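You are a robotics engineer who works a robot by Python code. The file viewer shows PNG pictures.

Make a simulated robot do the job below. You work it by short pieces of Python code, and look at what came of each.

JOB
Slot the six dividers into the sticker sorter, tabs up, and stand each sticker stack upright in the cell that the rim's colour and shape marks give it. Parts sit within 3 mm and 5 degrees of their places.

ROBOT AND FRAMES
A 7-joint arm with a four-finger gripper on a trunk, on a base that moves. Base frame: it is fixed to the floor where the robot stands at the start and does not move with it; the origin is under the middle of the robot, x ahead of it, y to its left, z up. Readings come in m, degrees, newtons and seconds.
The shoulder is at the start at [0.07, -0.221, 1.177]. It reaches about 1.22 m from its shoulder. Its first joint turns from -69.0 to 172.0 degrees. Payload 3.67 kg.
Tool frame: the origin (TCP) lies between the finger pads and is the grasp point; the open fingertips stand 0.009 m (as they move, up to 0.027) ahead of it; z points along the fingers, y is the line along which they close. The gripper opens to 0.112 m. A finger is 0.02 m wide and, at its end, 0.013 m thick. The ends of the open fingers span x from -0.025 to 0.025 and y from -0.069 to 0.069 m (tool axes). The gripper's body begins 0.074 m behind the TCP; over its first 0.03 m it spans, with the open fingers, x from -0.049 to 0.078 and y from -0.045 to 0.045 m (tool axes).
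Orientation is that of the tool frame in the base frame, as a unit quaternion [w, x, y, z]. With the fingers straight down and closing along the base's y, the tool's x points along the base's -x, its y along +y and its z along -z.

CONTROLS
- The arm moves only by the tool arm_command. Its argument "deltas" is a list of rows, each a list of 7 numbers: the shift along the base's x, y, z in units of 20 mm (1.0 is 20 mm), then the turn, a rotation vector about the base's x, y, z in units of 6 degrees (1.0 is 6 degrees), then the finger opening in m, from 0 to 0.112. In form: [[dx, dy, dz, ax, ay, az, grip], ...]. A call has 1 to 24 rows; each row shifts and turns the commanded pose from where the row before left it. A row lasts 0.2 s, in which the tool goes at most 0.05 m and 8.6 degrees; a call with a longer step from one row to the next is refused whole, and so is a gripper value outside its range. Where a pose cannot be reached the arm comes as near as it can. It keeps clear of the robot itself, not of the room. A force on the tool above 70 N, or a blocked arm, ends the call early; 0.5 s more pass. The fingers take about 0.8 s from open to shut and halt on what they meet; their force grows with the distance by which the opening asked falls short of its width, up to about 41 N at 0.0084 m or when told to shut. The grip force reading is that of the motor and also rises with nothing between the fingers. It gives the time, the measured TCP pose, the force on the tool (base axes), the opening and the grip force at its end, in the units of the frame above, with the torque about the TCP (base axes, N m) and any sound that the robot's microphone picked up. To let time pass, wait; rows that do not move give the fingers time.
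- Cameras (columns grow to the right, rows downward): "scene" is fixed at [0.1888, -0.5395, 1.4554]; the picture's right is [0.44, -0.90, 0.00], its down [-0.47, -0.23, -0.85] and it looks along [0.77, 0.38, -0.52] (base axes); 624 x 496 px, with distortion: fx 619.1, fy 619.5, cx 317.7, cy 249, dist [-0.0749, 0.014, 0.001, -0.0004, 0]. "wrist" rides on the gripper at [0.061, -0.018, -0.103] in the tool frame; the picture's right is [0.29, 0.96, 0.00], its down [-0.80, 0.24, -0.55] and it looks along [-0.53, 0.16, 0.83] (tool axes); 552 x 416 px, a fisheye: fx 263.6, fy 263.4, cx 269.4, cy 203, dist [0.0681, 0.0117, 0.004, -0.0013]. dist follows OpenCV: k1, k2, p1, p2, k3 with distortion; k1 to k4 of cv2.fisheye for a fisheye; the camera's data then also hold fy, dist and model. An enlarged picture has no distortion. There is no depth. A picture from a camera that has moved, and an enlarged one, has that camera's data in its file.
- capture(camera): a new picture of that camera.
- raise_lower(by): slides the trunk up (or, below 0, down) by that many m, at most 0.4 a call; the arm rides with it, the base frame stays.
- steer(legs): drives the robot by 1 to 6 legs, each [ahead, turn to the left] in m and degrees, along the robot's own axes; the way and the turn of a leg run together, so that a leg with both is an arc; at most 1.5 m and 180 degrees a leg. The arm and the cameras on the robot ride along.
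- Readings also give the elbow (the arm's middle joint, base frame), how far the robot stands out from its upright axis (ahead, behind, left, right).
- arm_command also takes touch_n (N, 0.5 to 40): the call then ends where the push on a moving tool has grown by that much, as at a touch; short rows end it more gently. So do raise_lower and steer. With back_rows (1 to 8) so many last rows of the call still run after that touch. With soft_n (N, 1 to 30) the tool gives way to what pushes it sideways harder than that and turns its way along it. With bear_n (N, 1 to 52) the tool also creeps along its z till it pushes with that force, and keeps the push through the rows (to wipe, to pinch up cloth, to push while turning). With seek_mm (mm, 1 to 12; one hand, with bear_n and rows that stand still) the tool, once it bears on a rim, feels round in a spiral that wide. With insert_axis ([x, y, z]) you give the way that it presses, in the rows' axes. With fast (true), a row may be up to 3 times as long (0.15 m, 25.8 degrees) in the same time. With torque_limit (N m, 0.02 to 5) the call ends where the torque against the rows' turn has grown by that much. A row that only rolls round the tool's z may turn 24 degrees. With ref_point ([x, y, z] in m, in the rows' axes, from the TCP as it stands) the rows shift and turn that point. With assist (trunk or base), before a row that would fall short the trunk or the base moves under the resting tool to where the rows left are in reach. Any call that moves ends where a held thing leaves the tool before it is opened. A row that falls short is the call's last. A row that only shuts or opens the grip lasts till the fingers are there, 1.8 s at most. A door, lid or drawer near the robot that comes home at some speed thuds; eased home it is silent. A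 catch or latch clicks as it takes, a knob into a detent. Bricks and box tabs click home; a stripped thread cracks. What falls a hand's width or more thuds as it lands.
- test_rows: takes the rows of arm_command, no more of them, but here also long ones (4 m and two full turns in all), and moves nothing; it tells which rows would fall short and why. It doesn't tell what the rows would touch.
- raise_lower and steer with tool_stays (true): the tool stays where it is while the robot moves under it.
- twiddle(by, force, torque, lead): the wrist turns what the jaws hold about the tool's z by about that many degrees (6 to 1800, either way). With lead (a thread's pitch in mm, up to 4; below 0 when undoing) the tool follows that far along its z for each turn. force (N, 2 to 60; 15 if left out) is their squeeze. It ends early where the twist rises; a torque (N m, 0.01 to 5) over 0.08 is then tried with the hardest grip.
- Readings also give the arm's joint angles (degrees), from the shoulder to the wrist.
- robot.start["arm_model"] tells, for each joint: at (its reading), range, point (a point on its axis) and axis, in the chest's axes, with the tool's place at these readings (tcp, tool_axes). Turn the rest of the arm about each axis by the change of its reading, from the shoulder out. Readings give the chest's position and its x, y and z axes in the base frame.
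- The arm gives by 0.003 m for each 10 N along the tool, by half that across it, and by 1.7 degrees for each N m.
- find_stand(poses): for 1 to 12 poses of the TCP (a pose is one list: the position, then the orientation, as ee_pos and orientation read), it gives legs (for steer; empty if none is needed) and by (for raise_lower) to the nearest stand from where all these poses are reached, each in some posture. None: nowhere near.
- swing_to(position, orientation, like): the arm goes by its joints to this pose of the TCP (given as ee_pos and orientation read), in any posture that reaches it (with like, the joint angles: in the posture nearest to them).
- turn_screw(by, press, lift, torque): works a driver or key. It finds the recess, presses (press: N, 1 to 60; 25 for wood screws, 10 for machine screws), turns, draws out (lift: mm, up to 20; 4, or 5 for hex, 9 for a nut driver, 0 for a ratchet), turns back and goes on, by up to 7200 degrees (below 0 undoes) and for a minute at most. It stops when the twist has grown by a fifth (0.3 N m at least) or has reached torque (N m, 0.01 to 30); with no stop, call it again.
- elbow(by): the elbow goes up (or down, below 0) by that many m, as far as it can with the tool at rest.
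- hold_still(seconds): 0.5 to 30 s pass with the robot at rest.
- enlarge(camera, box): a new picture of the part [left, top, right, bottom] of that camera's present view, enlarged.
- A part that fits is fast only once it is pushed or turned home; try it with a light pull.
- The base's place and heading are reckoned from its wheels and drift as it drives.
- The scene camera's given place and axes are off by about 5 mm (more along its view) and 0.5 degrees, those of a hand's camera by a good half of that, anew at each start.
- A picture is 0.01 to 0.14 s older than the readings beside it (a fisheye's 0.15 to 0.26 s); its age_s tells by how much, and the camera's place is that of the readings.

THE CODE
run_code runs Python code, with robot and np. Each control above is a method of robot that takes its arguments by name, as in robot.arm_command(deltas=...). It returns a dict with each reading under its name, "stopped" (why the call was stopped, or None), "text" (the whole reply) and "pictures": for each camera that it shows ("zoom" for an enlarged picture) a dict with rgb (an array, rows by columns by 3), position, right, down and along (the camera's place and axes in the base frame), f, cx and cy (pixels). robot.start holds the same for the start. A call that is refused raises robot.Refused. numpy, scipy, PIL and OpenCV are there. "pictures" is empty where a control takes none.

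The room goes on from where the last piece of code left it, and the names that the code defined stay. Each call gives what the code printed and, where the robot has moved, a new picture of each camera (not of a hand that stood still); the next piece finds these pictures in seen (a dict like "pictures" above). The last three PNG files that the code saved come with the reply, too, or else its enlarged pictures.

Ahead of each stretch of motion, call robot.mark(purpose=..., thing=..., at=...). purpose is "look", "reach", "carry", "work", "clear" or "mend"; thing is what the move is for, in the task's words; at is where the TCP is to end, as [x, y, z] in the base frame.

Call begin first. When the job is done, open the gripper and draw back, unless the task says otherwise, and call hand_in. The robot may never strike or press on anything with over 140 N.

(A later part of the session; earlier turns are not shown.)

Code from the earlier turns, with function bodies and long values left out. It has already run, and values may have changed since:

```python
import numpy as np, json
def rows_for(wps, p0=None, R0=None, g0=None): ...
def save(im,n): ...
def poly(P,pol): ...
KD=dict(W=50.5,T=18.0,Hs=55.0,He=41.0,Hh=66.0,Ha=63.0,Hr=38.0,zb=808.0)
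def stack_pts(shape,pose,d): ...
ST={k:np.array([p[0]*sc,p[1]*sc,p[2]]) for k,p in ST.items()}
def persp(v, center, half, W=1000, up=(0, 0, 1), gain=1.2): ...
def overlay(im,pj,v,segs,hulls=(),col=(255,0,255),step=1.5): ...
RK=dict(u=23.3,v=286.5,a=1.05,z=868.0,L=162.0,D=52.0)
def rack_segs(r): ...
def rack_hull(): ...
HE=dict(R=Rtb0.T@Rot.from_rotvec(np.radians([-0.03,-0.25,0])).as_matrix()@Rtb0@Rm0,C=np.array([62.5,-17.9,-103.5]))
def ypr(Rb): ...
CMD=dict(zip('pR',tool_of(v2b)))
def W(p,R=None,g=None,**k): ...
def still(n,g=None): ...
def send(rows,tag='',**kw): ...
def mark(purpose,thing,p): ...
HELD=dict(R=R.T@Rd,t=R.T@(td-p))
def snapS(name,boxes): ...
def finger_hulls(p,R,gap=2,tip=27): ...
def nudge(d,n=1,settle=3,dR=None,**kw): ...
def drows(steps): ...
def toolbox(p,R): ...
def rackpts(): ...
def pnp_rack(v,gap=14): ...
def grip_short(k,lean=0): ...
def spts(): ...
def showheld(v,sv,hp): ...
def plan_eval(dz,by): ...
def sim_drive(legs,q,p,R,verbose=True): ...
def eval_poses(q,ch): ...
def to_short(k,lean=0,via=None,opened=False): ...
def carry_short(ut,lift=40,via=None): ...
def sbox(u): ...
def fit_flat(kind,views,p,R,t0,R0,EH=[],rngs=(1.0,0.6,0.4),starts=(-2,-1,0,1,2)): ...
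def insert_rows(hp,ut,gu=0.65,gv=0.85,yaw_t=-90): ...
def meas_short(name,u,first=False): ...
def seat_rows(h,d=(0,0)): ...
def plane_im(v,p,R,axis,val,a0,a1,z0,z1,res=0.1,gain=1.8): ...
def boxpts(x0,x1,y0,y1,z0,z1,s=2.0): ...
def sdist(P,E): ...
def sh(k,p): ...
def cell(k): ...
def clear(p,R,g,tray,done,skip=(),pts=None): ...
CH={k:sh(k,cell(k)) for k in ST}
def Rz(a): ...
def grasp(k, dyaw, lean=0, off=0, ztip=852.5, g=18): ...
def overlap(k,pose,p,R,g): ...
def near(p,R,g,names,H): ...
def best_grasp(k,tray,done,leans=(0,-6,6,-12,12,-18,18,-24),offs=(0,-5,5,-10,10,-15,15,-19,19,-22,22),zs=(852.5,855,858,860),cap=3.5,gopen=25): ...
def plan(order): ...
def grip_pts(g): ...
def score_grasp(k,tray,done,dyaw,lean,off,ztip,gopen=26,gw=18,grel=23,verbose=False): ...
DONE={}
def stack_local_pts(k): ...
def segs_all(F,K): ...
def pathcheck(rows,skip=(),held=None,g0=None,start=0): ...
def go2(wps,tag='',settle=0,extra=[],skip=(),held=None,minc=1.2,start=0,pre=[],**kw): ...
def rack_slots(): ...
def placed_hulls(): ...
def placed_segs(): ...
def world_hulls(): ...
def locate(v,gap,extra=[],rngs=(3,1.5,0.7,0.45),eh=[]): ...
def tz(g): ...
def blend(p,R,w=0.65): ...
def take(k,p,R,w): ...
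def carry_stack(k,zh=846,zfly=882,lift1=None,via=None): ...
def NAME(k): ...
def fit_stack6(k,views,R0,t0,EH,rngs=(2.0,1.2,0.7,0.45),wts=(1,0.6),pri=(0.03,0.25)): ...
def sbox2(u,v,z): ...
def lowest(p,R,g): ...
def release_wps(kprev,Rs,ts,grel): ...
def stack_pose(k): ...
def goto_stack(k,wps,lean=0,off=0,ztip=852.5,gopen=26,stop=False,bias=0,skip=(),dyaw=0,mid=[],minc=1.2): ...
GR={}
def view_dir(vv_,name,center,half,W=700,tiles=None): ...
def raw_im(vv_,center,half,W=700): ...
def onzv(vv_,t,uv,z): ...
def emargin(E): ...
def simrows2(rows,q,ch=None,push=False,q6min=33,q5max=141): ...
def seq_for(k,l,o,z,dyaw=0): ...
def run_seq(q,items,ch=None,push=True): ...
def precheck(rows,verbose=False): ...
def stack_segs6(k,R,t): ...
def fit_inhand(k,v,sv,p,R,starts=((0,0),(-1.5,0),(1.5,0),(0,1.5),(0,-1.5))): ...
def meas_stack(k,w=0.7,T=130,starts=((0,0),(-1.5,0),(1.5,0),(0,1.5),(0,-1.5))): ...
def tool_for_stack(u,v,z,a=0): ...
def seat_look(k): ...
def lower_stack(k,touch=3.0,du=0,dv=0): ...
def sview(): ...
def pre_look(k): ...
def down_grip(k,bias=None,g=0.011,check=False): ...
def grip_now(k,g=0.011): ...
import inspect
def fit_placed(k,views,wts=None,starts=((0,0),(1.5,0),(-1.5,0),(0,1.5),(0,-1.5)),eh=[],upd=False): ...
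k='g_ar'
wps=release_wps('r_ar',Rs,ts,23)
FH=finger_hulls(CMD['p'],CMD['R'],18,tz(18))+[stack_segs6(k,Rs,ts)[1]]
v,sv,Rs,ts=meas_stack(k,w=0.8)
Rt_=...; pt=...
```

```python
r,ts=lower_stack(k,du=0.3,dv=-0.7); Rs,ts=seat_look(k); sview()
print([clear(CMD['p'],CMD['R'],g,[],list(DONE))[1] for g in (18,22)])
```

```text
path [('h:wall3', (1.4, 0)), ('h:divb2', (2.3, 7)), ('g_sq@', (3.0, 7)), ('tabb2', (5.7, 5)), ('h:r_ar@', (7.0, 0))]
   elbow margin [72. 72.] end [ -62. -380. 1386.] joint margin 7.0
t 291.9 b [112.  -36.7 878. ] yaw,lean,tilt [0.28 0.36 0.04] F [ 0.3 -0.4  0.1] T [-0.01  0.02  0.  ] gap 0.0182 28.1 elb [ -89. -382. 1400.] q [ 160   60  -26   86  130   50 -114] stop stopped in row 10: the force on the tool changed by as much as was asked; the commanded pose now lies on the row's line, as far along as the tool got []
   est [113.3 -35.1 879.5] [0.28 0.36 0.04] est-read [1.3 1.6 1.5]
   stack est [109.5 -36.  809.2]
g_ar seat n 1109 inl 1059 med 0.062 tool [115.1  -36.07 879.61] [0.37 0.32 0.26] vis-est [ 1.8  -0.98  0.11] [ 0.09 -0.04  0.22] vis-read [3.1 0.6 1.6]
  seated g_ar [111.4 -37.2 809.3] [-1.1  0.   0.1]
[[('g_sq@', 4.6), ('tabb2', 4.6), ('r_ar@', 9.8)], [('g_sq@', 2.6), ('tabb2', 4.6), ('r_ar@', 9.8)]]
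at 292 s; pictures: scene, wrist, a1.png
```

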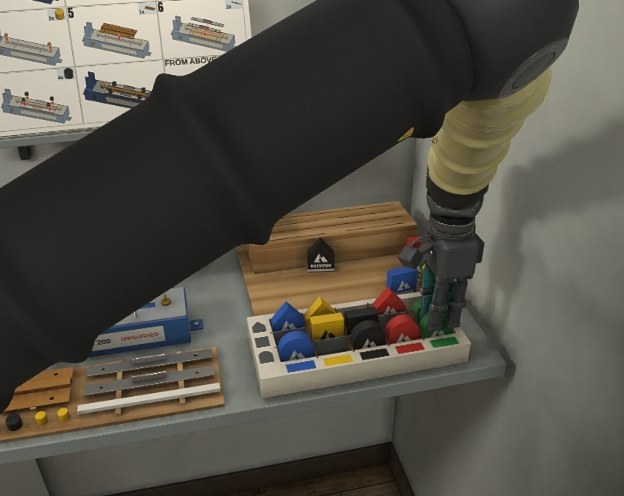

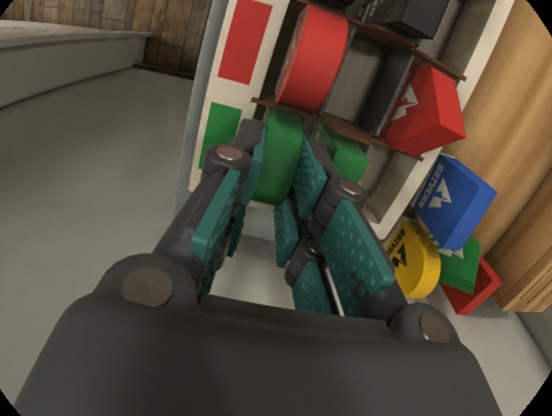

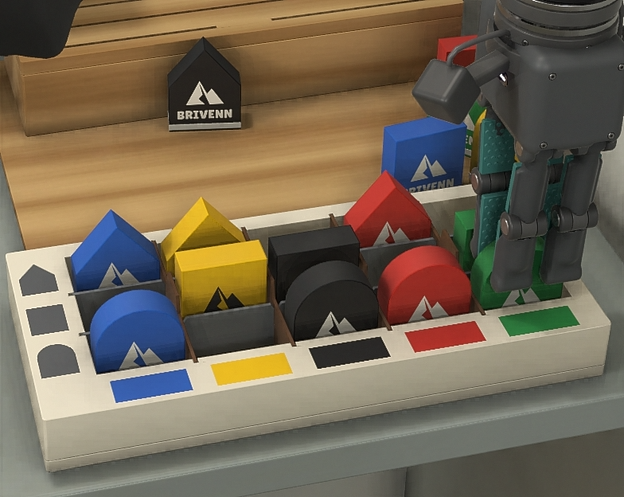

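```python
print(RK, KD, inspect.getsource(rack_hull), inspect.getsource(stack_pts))
q=ST['k_ho']
for off in (15,-15):
    pg,Rg=grasp('k_ho',0,0,off,869.4)(stack_pose('k_ho'))
    print(off,np.round(pg,1),clear(pg,Rg,25,[j for j in ST if j!='k_ho'],[])[1],overlap('k_ho',stack_pose('k_ho'),pg,Rg,18))
S=rack_segs(RK); print([ (np.round(a,1),np.round(b_,1)) for a,b_,_ in S][:12])
F,K=stack_pts('ho',q,KD) if False else (None,None)
im=robot.enlarge(camera='scene',box=[290,222,352,284])['pictures']['zoom']['rgb']; save(im,'a1')
```

```text
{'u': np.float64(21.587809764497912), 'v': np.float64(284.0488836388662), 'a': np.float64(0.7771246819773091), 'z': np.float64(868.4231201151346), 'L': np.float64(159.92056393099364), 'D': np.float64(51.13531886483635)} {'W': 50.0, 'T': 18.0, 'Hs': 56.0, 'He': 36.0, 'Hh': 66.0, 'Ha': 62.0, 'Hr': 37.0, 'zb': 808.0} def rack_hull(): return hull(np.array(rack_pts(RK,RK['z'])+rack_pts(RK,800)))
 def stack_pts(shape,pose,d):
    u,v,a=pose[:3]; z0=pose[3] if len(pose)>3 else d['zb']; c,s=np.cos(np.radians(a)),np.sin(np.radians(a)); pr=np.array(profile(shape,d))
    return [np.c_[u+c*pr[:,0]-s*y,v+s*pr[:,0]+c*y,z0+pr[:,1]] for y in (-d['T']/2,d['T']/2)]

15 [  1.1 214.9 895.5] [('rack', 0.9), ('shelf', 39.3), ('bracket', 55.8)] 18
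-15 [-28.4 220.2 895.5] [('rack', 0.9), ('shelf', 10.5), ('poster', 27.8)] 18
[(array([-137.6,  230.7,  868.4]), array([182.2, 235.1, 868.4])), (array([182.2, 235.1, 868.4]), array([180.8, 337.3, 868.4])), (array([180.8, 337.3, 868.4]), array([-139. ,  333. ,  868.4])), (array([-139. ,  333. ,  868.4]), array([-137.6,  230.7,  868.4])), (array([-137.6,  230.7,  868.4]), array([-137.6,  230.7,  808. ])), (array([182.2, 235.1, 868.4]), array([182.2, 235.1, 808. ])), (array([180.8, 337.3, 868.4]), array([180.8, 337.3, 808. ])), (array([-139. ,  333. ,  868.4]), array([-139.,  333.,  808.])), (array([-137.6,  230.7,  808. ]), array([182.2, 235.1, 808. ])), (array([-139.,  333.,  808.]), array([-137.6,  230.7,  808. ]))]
at 292 s; pictures: a1.png
```

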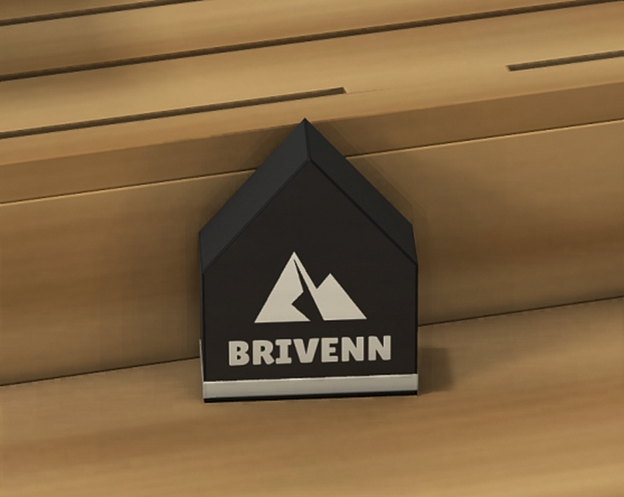

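```python
k='k_ho'
wps=release_wps('g_ar',Rs,ts,22)
r=goto_stack(k,wps,lean=0,off=15,ztip=869.2,gopen=26,stop=True,bias=0)
v=pre_look(k)
print(GR['p'],CMD['p'])
```

```text
t 292.5 b [111.6 -36.4 878. ] yaw,lean,tilt [0.28 0.31 0.15] F [-0.3 -0.2  0.8] T [ 0.02 -0.04  0.01] gap 0.0215 0.0 elb [ -86. -377. 1398.] q [ 160   60  -26   86  130   51 -114] stop None ['mean force: [0.0, -0.17, -0.39]']
   est [114.9 -36.  879.6] [0.36 0.32 0.24] est-read [3.3 0.4 1.6]
   path [('k_ho', (4.0, 10)), ('r_ho@', (9.2, 4)), ('rack', (9.6, 10)), ('g_ar@', (10.5, 2)), ('g_sq@', (16.0, 2))]
   elbow margin [74. 74.] end [-139. -182. 1365.] joint margin 8.0
t 296.3 b [ -1.2 213.5 904.4] yaw,lean,tilt [-9.97 -0.18 -0.37] F [-1.1  0.3  0.3] T [-0.03 -0.03  0.  ] gap 0.0252 0.1 elb [-154. -181. 1356.] q [126  48   7  67 141  58 -98] stop None ['mean force: [0.26, 0.09, 0.0]']
   est [  1.1 214.9 904.2] [-10.29   0.     0.  ] est-read [ 2.3  1.4 -0.2]
k_ho pre n 1120 inl 1018 med 0.057 tool [  2.22 215.38 904.32] [-9.93 -0.07 -0.27] vis-est [1.08 0.5  0.08] [ 0.36 -0.07 -0.27] vis-read [ 3.4  1.9 -0.1]
[  1.1422 214.8741 895.3   ] [  1.8987 215.2258 904.2906]
at 296 s; pictures: scene, wrist, a1.png
```

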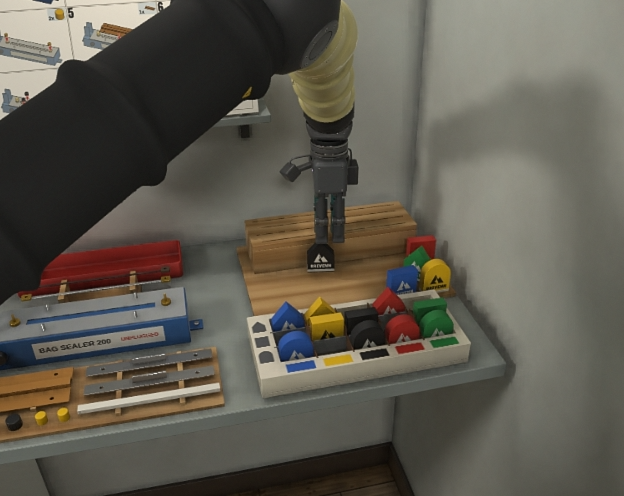

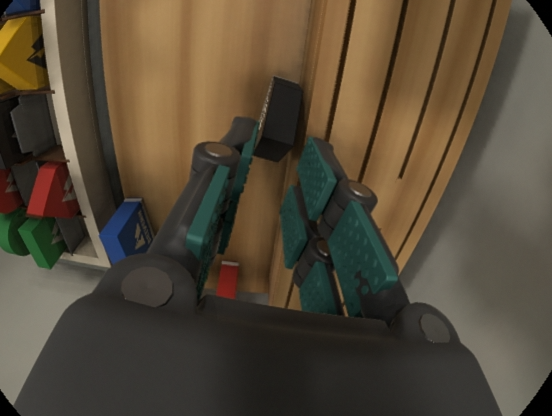

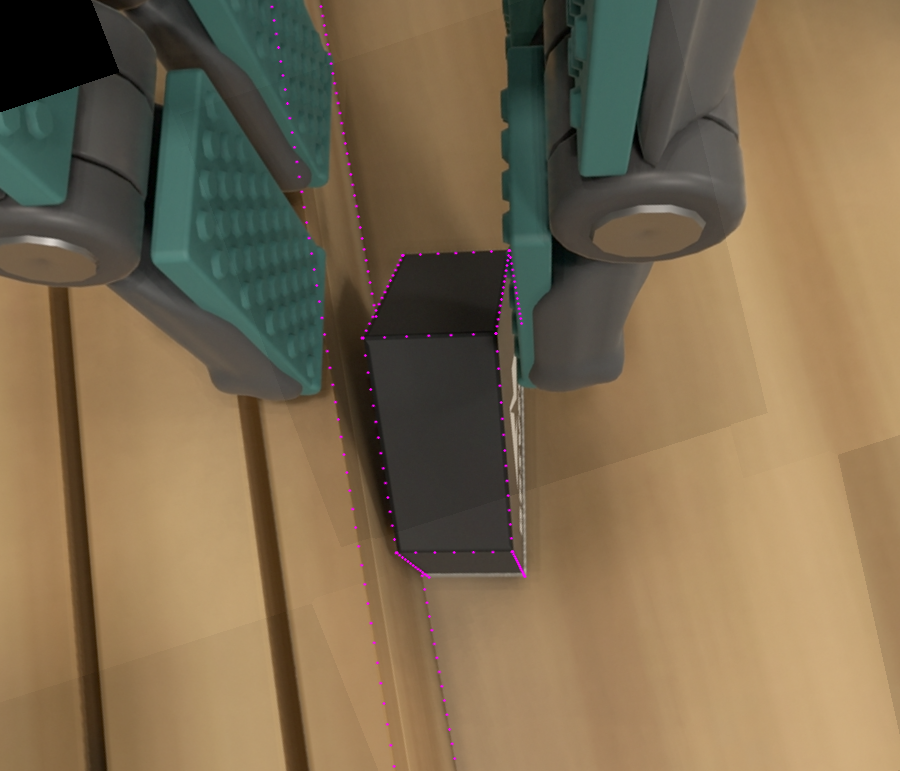

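```python
pg,Rg=GR['p'],GR['R']; po=pg-Rg[:,1]*0.6; p=CMD['p']
rows=rows_for([W([po[0],po[1],p[2]-3],Rg,step=0.003),W(po+[0,0,1.5],step=0.0025)])+drows([[0,0,-1.0],[0,0,-0.8],[0,0,-0.7],[0,0,-0.5],[0,0,-0.5]])+still(3)
precheck(rows); r=send(rows,'down k_ho',touch_n=1.5)
v=pre_look(k); print('tip z',CMD['p'][2]-26.2)
im=robot.enlarge(camera='scene',box=[290,215,362,280])['pictures']['zoom']['rgb']; save(im,'a2')
```

```text
elbow margin [225. 225.] end [-153. -180. 1352.] joint margin 23.0
t 297.7 b [ -0.6 214.3 896.5] yaw,lean,tilt [-10.48  -0.06   0.1 ] F [-0.7  0.2  0.2] T [-0.05  0.    0.03] gap 0.0252 0.1 elb [-153. -176. 1350.] q [125  48   8  66 141  58 -97] stop stopped in row 5: the force on the tool changed by as much as was asked; the commanded pose now lies on the row's line, as far along as the tool got []
   est [  0.7 215.9 898. ] [-10.48  -0.06   0.1 ] est-read [1.3 1.6 1.5]
k_ho pre n 1080 inl 978 med 0.055 tool [  1.11 213.6  898.17] [-10.42   0.01   0.25] vis-est [ 0.44 -2.33  0.17] [0.06 0.07 0.15] vis-read [ 1.7 -0.7  1.7]
tip z 871.9188359364266
at 298 s; pictures: scene, wrist, a1.png, a2.png
```

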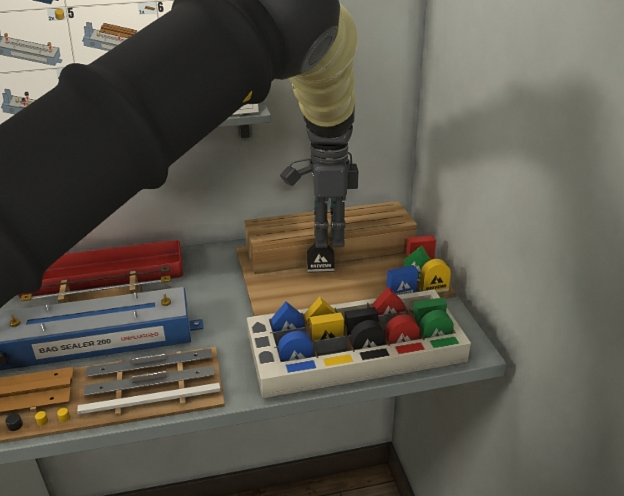

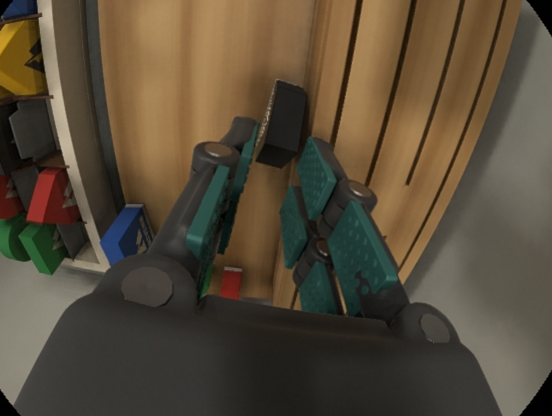

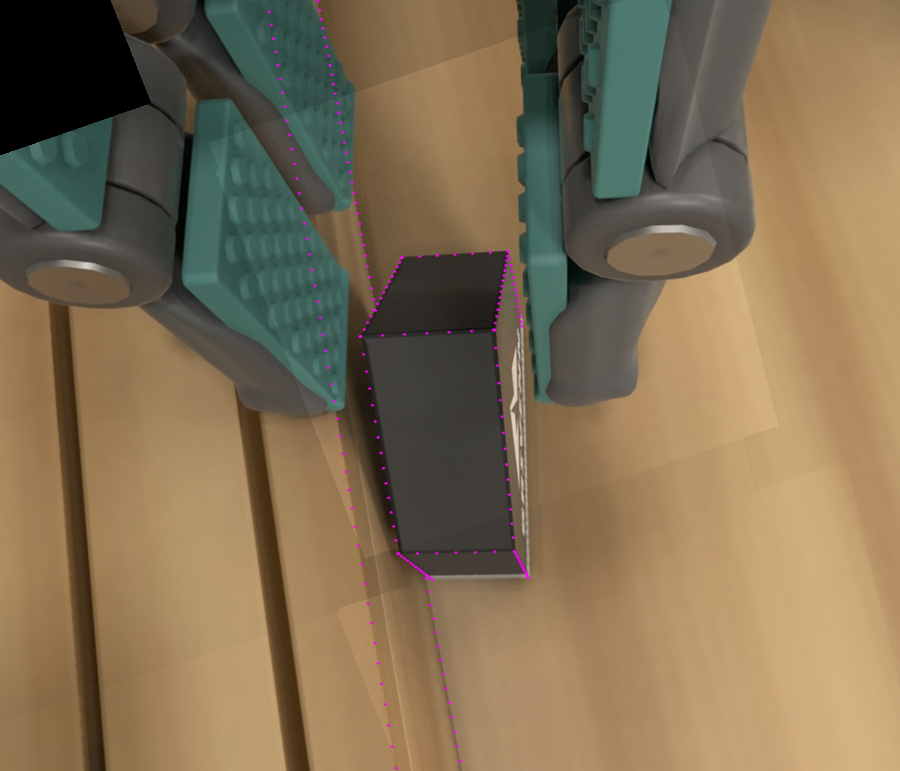

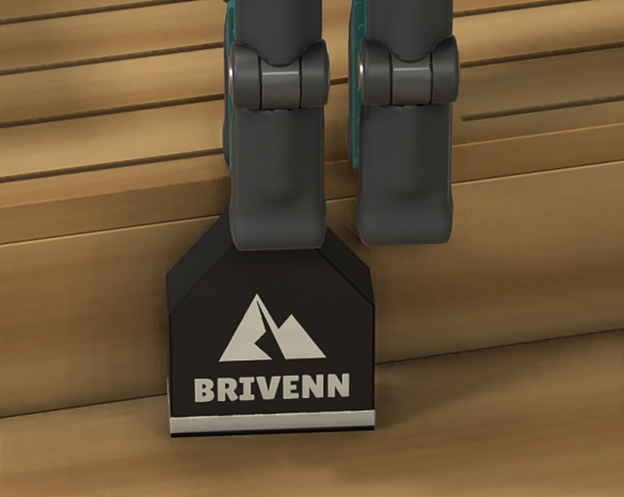

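```python
r=send(drows([[0,0.2,-1.6],[0,0.1,-1.0]])+still(3),'down')
v=pre_look(k); print('tip z',CMD['p'][2]-26.2)
```

```text
t 298.8 b [ -0.9 214.8 896.3] yaw,lean,tilt [-10.48   0.     0.  ] F [ 2.2 -1.3  5.3] T [ 0.05 -0.03  0.01] gap 0.0252 0.1 elb [-154. -177. 1354.] q [125  48   8  66 141  58 -97] stop None ['mean force: [-0.92, -2.11, 5.72]']
   est [  1.  214.6 895.5] [-10.44  -0.01   0.2 ] est-read [ 1.9 -0.2 -0.8]
k_ho pre n 1065 inl 971 med 0.055 tool [  1.21 214.6  898.03] [-10.43  -0.02   0.09] vis-est [0.24 0.   2.51] [ 0.01 -0.01 -0.11] vis-read [ 2.1 -0.2  1.7]
tip z 871.0783168069412
at 299 s; pictures: scene, wrist, a1.png
```

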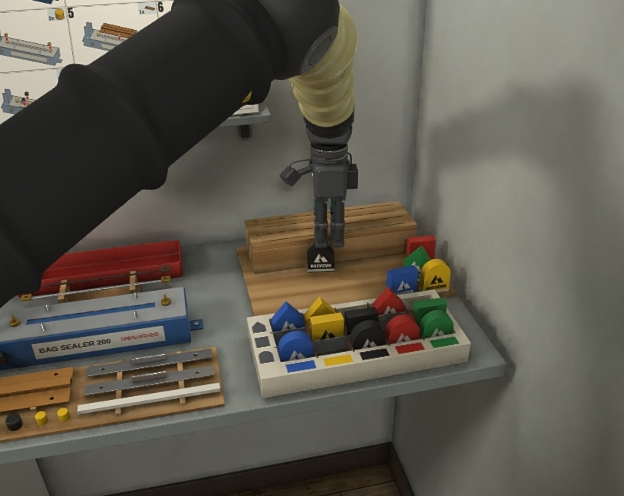

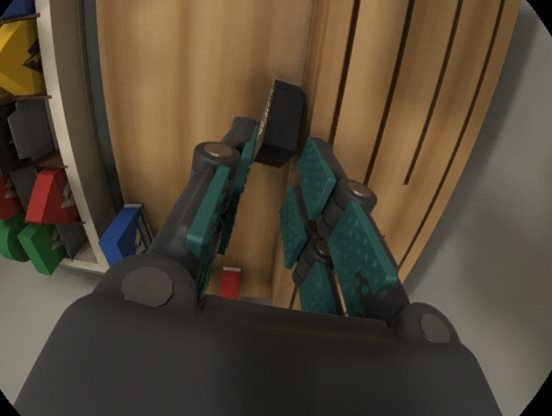

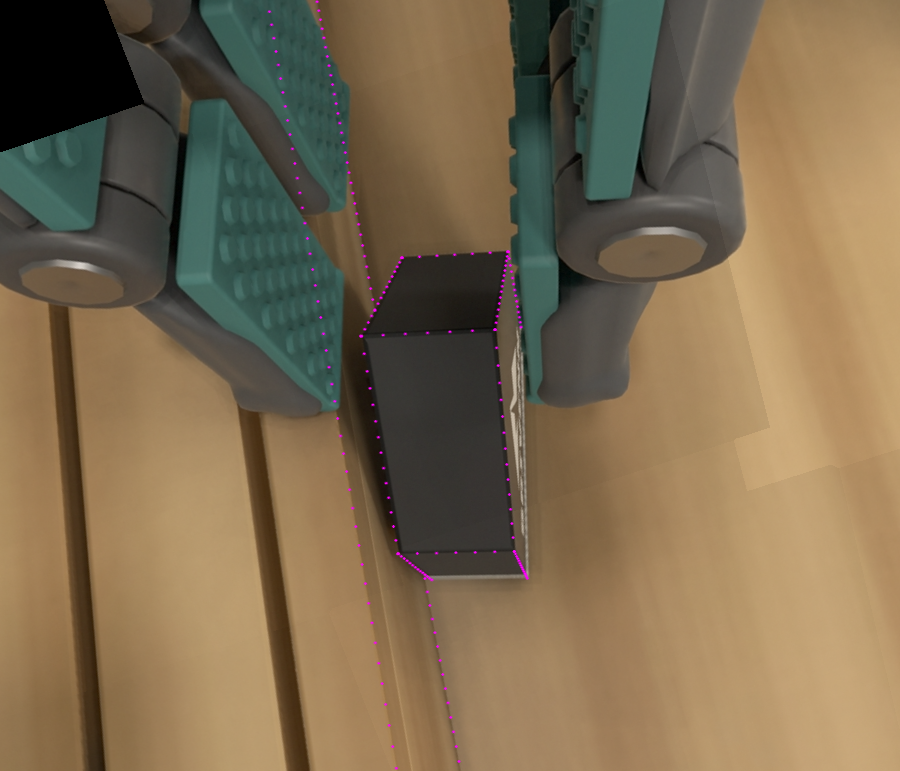

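```python
pv=v['C']-v['R']@HE['R'].T@HE['C']; Rv=v['R']@HE['R'].T; print(pv,ypr(Rv))
sv=snapS('s',[[296,222,356,270]])
def fsegs(p,R,g,t):
    S=[]
    for sy in (1,-1):
        for x0,x1 in ((5,25),(-25,-5)):
            P=[p+R@np.array([x,sy*y,t]) for x,y in ((x0,g/2),(x1,g/2),(x1,g/2+13),(x0,g/2+13))]; S+=poly(P,0)
    return S
S=stack_segs6(k,Rz(ST[k][2]),np.array([*ST[k][:2],808.]))[0]+rack_segs(RK)+fsegs(pv,Rv,25.2,26.2)
im,pj,_=persp(sv,(-5,218,866),(28,22),900,gain=1.8); i1=overlay(im,pj,sv,S,[],step=1.0); save(i1,'a1')
im,pj,_=persp(v,(-10,222,871),(25,22),900,up=-Rv[:,0],gain=1.6); save(overlay(im,pj,v,S,[],step=1.0),'a2')
```

```text
[  1.211  214.5992 898.0324] [-10.4336  -0.0182   0.0894]
at 299 s; pictures: a1.png, a2.png
```

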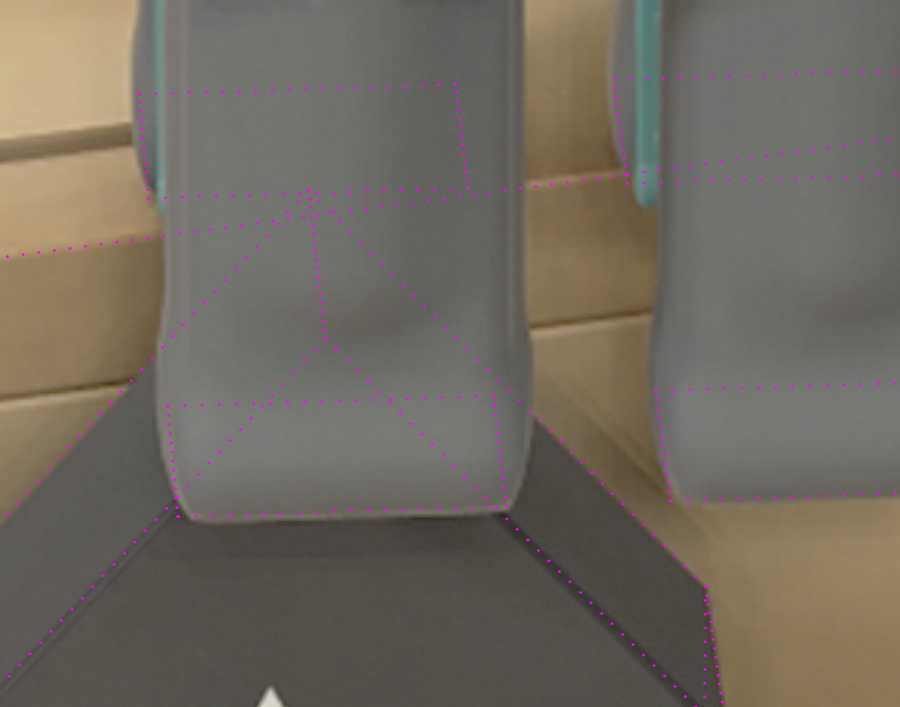

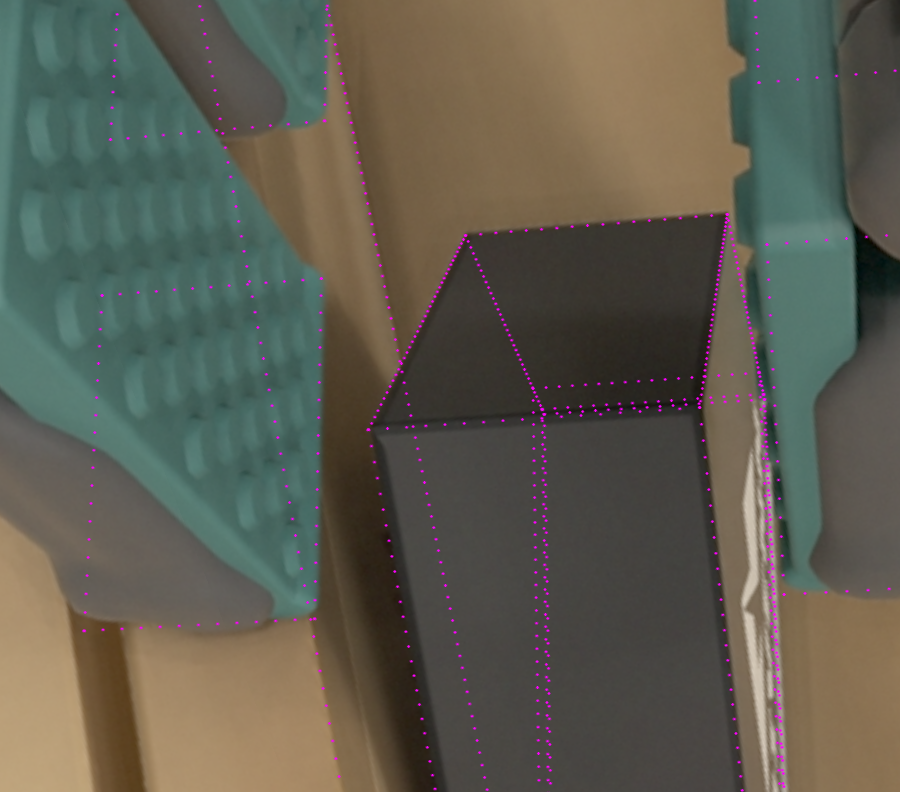

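```python
CMD['p'][2]=896.3
rows=drows([[0,0,0.8]]); rows[0][6]=0.011; rows+=still(2,0.011)
r=send(rows,'pinch')
print(r['finger_gap'], r['text'][-400:])
```

```text
t 300.1 b [ -1.2 215.8 896.1] yaw,lean,tilt [-10.48   0.02  -0.26] F [0.4 1.1 4. ] T [ 0.13 -0.03 -0.03] gap 0.0182 24.6 elb [-151. -179. 1347.] q [125  48   8  66 141  57 -97] stop None ['mean force: [1.26, -0.15, 3.67]']
   est [  1.1 214.6 897.1] [-10.44  -0.02   0.12] est-read [ 2.3 -1.2  1. ]
0.0182  7.9, 66.4, 140.8, 57.4, -97.1]
elbow: [0.6617, -0.2544, 1.3468]
joints allow a turn about the tool's z of: [280.0, -80.0]
trunk travel left (down, up): [-0.627, 0.213]
robot x, y, heading: [-0.0041, 0.0093, 36.2]
stands out: [0.843, 0.28, 0.3, 0.787]
chest position: [-0.0019, 0.0071, 1.1775]
chest axes: [[0.8051, 0.5931, -0.0002], [-0.5931, 0.8051, 0.0007], [0.0006, -0.0005, 1.0]]
stops so far: 2
at 300 s; pictures: scene, wrist
```

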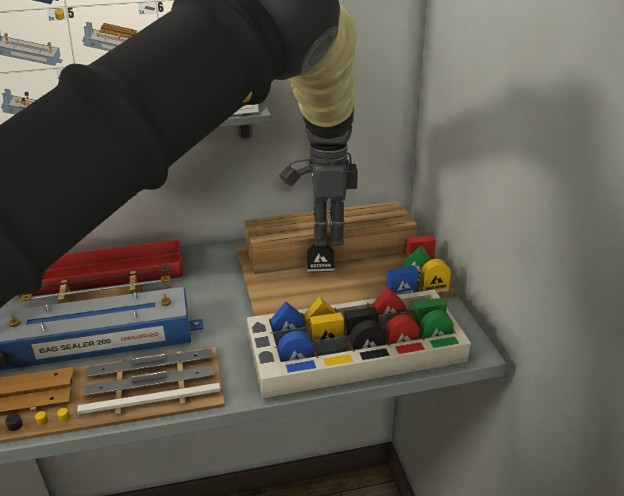

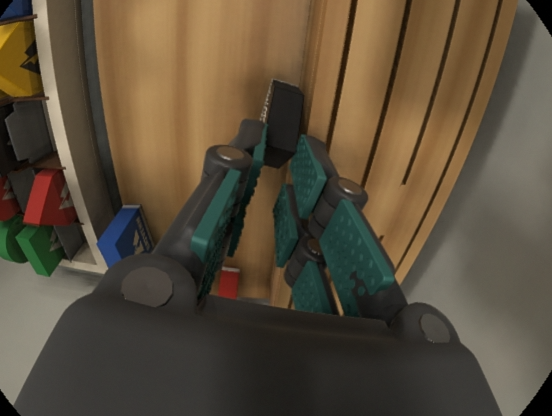

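```python
CMD['p']=np.array([1.1,215.0,897.6]); take(k,CMD['p'],CMD['R'],18); CMD['p'][2]=896.3
mark('carry',NAME(k),CMD['p']+[0,-3,7])
r=send(drows([[0,-0.3,2],[0,-1.2,2.5],[0,-1.5,2.5]])+still(3),'lift')
v,sv,Rs,ts=meas_stack(k,w=0.8,starts=((0,0),(0,1.5),(0,-1.5)))
```

```text
t 301.4 b [ -2.8 211.7 900.8] yaw,lean,tilt [-10.64  -0.06   0.1 ] F [ 0.3 -1.  -0.1] T [ 0.01 -0.03  0.01] gap 0.0182 24.6 elb [-152. -180. 1355.] q [126  48   8  67 140  58 -97] stop None ['mean force: [0.04, -0.3, -0.37]']
   est [  1.1 212.  903.3] [-10.44  -0.02   0.12] est-read [3.9 0.3 2.5]
k_ho n 1016 inl 923 med 0.057 tool [  0.47 212.57 902.15] [-10.47   0.07   0.21] vis-est [-0.63  0.57 -1.15] [-0.03  0.09  0.09] vis-read [3.3 0.9 1.4]
  stack k_ho [-13.94 214.   812.49] rot [ -1.04  -0.29 -10.15] x [-0.06 -0.03 -0.47  0.17  0.8  -0.31] score 329 [195, 278] in tool [14.3 -0.9 89.7]
at 301 s; pictures: scene, wrist, a1.png
```

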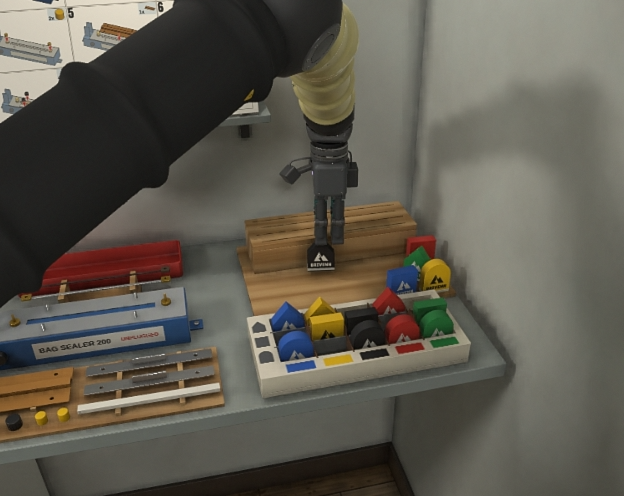

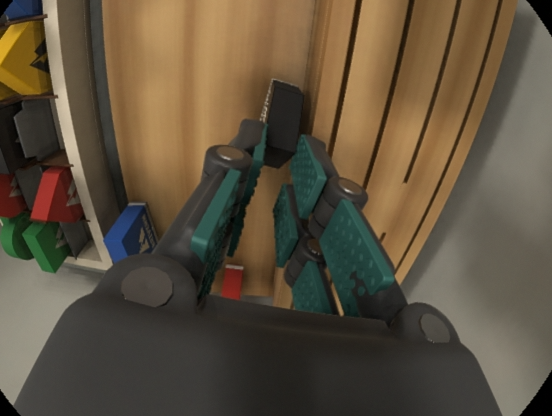

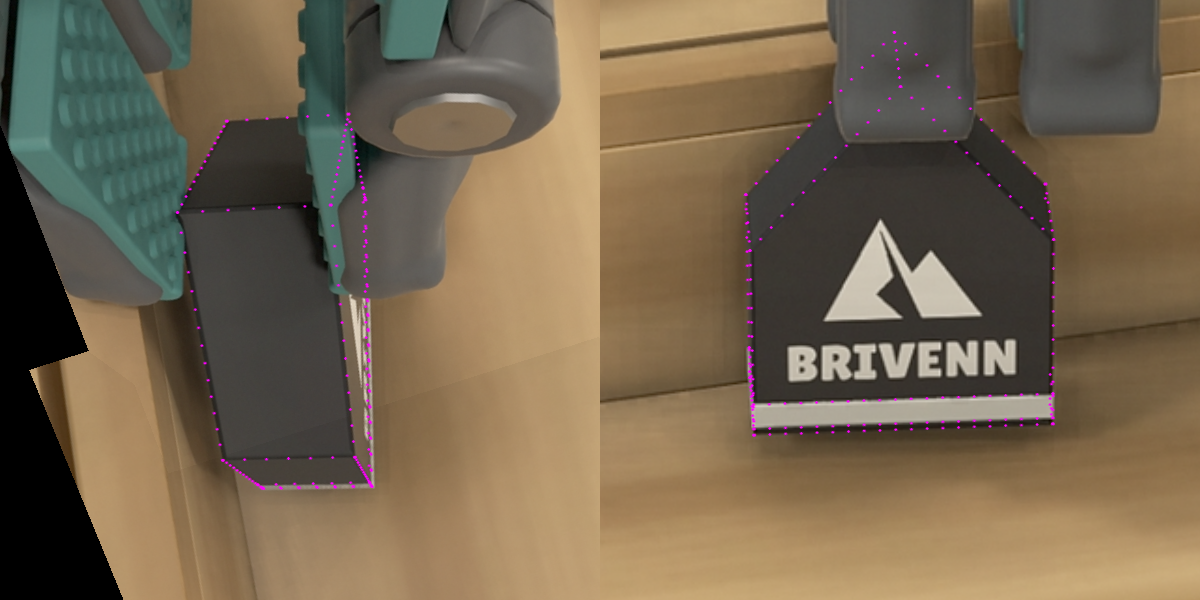

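```python
mark('carry',NAME(k),tool_for_stack(0,36,808)[0])
p1,R1=tool_for_stack(-12,203,813.5,-8); p2,R2=tool_for_stack(0,108,814.5,0); p3,_=tool_for_stack(0,100,815,0)
r=go2([W(p1,R1,step=0.008),W(p2,R2,step=0.018),W(p3,R2,step=0.008)],'low carry',settle=3,held=k,start=1)
v,sv,Rs,ts=meas_stack(k,w=0.8,starts=((0,0),(0,1.5),(0,-1.5)))
```

```text
path [('rack', (8.5, 1)), ('h:rack', (17.0, 1)), ('h:wall1', (26.0, 7)), ('r_ho@', (33.6, 7)), ('b_sq', (33.7, 6))]
   elbow margin [134. 134.] end [-107. -286. 1385.] joint margin 24.0
t 303.7 b [ 13.7  99.4 904.9] yaw,lean,tilt [-0.64  0.67 -0.06] F [-0.1 -0.1 -0.6] T [ 0.03  0.   -0.01] gap 0.0182 24.6 elb [-108. -286. 1387.] q [ 143   56   -3   82  131   55 -103] stop None ['mean force: [0.02, 0.13, -0.44]']
   est [ 15.  100.8 904.6] [-0.31  0.46  0.  ] est-read [ 1.4  1.4 -0.3]
k_ho n 1244 inl 1153 med 0.05 tool [ 15.58 100.65 905.51] [-0.44  0.66 -0.07] vis-est [ 0.53 -0.15  0.95] [-0.13  0.21 -0.07] vis-read [1.9 1.2 0.6]
  stack k_ho [ -0.02  99.47 816.71] rot [-1.23  0.41 -0.28] x [ 0.   -0.65  0.19  0.04  0.5   0.16] score 394 [229, 260] in tool [14.6 -1.4 89. ]
at 304 s; pictures: scene, wrist, a1.png
```

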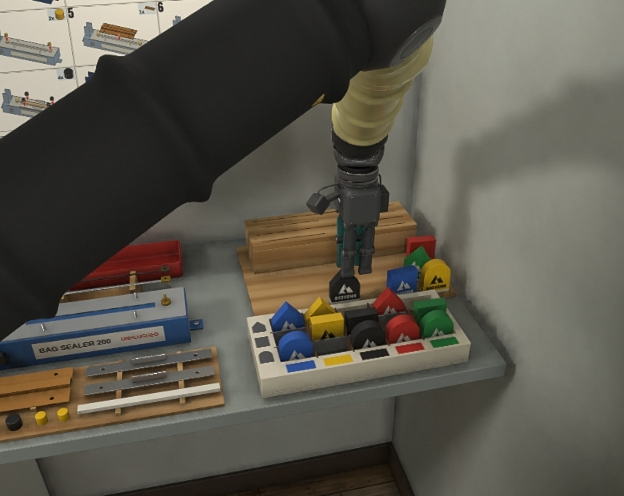

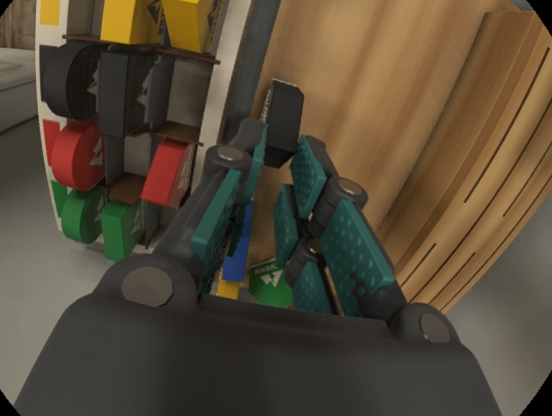

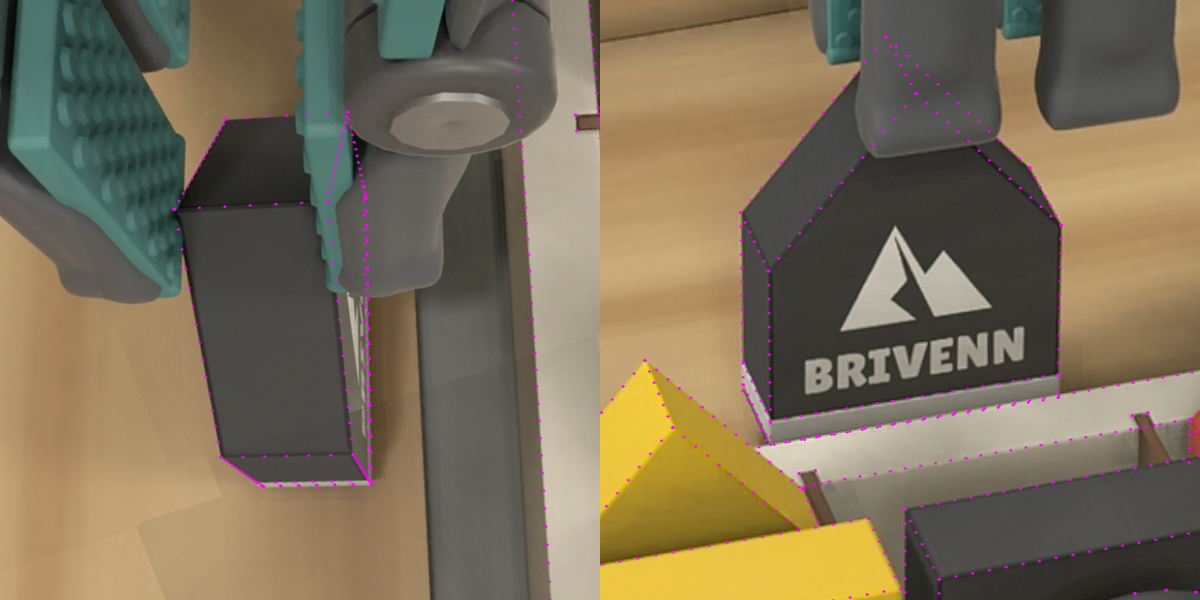

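```python
p1,R1=tool_for_stack(0,92,847,0); p2,_=tool_for_stack(0.2,38,846.5,0); p3,_=tool_for_stack(0.2,36,843,0)
r=go2([W(p1,R1,step=0.011,rad=0.008),W(p2,R1,step=0.014,rad=0.003),W(p3,R1,step=0.004)],'over',settle=3,held=k,start=0)
v,sv,Rs,ts=meas_stack(k,w=0.8,starts=((0,0),(0,1.5),(0,-1.5)))
```

```text
path [('h:divb4', (4.8, 7)), ('h:divb3', (4.8, 7)), ('h:wall1', (6.8, 7)), ('h:y_ho@', (7.0, 6)), ('h:r_ho@', (7.4, 7))]
   elbow margin [108. 108.] end [ -97. -352. 1416.] joint margin 13.0
t 306.9 b [ 12.9  36.1 929.9] yaw,lean,tilt [0.03 0.1  0.05] F [ 0.4  0.7 -0.3] T [-0.01 -0.02 -0.02] gap 0.0182 25.0 elb [-101. -349. 1414.] q [ 156   57  -14   91  127   54 -102] stop None ['mean force: [0.35, -0.12, -0.33]']
   est [ 15.2  37.4 931.9] [-0.15  0.26 -0.  ] est-read [2.3 1.3 2. ]
k_ho n 1133 inl 1068 med 0.045 tool [ 13.98  36.46 932.44] [0.01 0.14 0.05] vis-est [-1.19 -0.92  0.53] [ 0.16 -0.12  0.05] vis-read [1.1 0.3 2.5]
  stack k_ho [  0.45  35.81 841.83] rot [-0.55 -0.22  0.05] x [-1.12  1.62 -0.1  -0.16 -0.81  0.11] score 222 [160, 188] in tool [13.3 -0.6 90.6]
at 307 s; pictures: scene, wrist, a1.png
```

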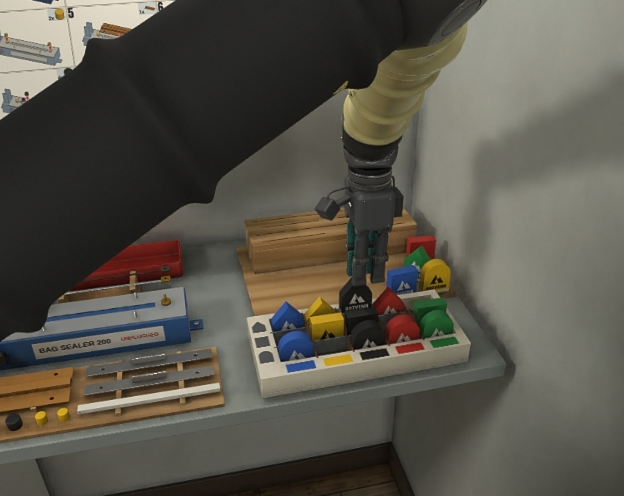

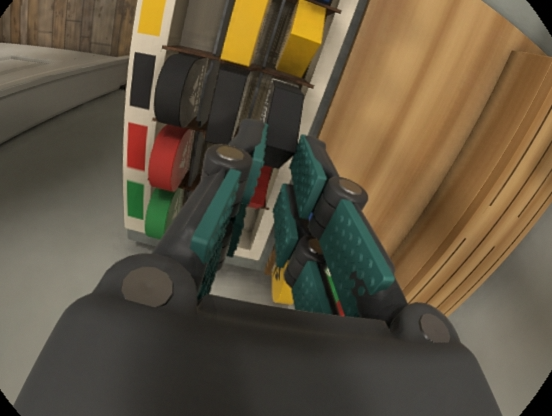

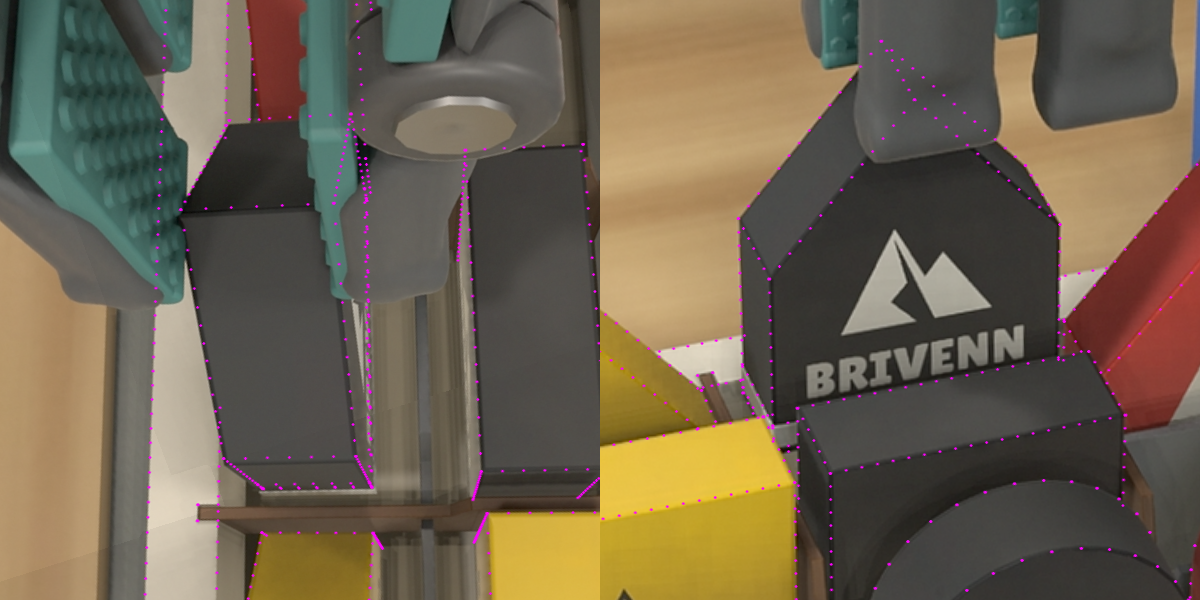

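```python
HELD['t']=np.array([13.9,-0.9,89.8])
r,ts=lower_stack(k,du=0.1,dv=0.0,touch=2.5); Rs,ts=seat_look(k); sview()
print([clear(CMD['p'],CMD['R'],g,[],list(DONE))[1] for g in (18,24)])
print(best_grasp('y_ar',list(ST),list(DONE)+['k_ho']))
score_grasp('y_ar',list(ST),list(DONE)+['k_ho'],0,-12,-5,858,25,verbose=True)
print(best_grasp('b_sq',list(ST),list(DONE)+['k_ho']))
score_grasp('b_sq',list(ST),list(DONE)+['k_ho'],0,0,0,853.5,25,verbose=True)
```

```text
path [('h:divb4', (1.9, 8)), ('h:divb3', (2.1, 8)), ('h:y_ho@', (7.0, 8)), ('h:r_ho@', (7.5, 8)), ('h:wall1', (7.7, 8))]
   elbow margin [106. 106.] end [ -93. -340. 1395.] joint margin 14.0
t 309.5 b [ 12.8  36.4 897. ] yaw,lean,tilt [ 0.03 -0.05  0.1 ] F [0.7 0.6 2.4] T [ 0.01 -0.06 -0.03] gap 0.0182 24.3 elb [ -95. -341. 1401.] q [ 153   58  -13   90  126   52 -102] stop stopped in row 11: the force on the tool changed by as much as was asked; the commanded pose now lies on the row's line, as far along as the tool got []
   est [ 14.1  38.  898.5] [ 0.03 -0.05  0.1 ] est-read [1.3 1.6 1.5]
   stack est [  0.3  36.9 808.7]
k_ho seat n 1017 inl 981 med 0.042 tool [ 14.76  36.86 897.46] [ 0.01  0.07 -0.  ] vis-est [ 0.62 -1.14 -1.04] [-0.02  0.12 -0.1 ] vis-read [1.9 0.5 0.5]
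  seated k_ho [  0.8  36.  807.7] [-0.5 -0.3  0. ]
[[('k_sq@', 7.5), ('r_ho@', 10.9), ('y_sq@', 20.7)], [('k_sq@', 7.4), ('r_ho@', 10.8), ('y_sq@', 20.7)]]
(np.float64(3.425752314428369), -12, -5, 858)
y_ar dyaw 0 lean -12 off -5 ztip 858 open 25 area 218 pick [('g_ho', 2.3), ('b_sq', 5.0), ('wallR', 13.1)] place [('y_sq@', 2.2), ('b_ar@', 2.8), ('tabb1', 2.9)]
(5.5, 0, 0, 852.5)
b_sq dyaw 0 lean 0 off 0 ztip 853.5 open 25 area 400 pick [('y_ar', 12.7), ('g_ho', 19.7), ('wallR', 46.1)] place [('b_ho@', 2.2), ('b_ar@', 2.2), ('tabb1', 3.6)]
at 310 s; pictures: scene, wrist, a1.png
```

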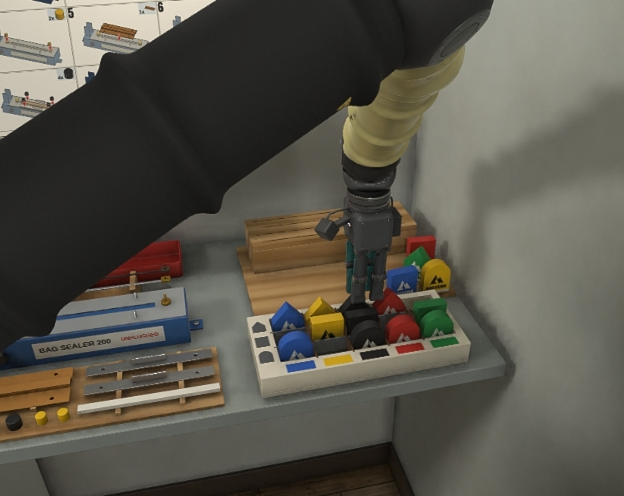

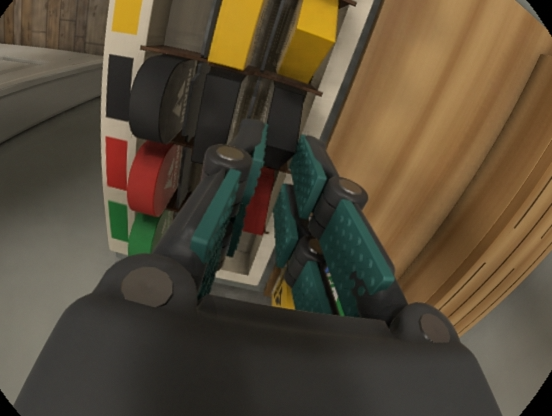

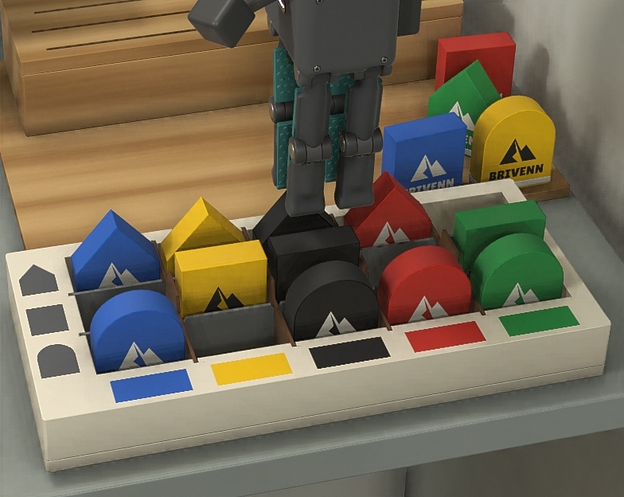

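```python
for j in DONE: CH[j]=sh(j,DONE[j])
tr=[j for j in ST if j!='b_sq']; dn=list(DONE)+['k_ho','b_sq']
res=[]
for l in (0,-6,-12,-18):
    for o in (-22,-19,-15,-12,-8,-5,0):
        for z in (853.5,856,858):
            A,c1,c2=score_grasp('y_ar',tr,dn,0,l,o,z,25,grel=22)
            res.append((min(c1,5)+min(c2,2.5),l,o,z,A,round(c1,1),round(c2,1)))
res.sort(reverse=True)
for x in res[:14]: print(x)
```

```text
(np.float64(4.765752314428369), -12, -5, 858, np.int64(218), np.float64(2.3), np.float64(2.7))
(np.float64(4.3722891104167445), -6, -5, 858, np.int64(231), np.float64(1.9), np.float64(2.7))
(np.float64(4.348841687172211), -12, 0, 858, np.int64(252), np.float64(1.8), np.float64(2.9))
(np.float64(4.277603485655476), -6, -8, 858, np.int64(221), np.float64(3.5), np.float64(0.7))
(np.float64(4.112605439152759), -18, 0, 858, np.int64(263), np.float64(1.6), np.float64(2.6))
(np.float64(3.7683990288784344), -6, -5, 856, np.int64(292), np.float64(1.3), np.float64(2.7))
(np.float64(3.7613447683935703), -12, -8, 858, np.int64(202), np.float64(3.5), np.float64(0.3))
(np.float64(3.610939290935903), -6, -8, 856, np.int64(281), np.float64(3.5), np.float64(0.1))
(np.float64(3.5460507040037044), -18, -12, 858, np.int64(158), np.float64(5.2), np.float64(-1.5))
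(np.float64(3.5286528705408884), -12, -12, 858, np.int64(181), np.float64(5.0), np.float64(-1.5))
(np.float64(3.493401910547618), -12, 0, 856, np.int64(316), np.float64(1.0), np.float64(2.6))
(np.float64(3.4849068177302627), -18, -8, 858, np.int64(183), np.float64(3.4), np.float64(0.1))
(np.float64(3.233081863080887), -6, -12, 858, np.int64(208), np.float64(4.7), np.float64(-1.4))
(np.float64(3.1807754138846462), -12, -8, 856, np.int64(263), np.float64(3.5), np.float64(-0.3))
at 310 s; pictures: none, as the robot has not moved
```

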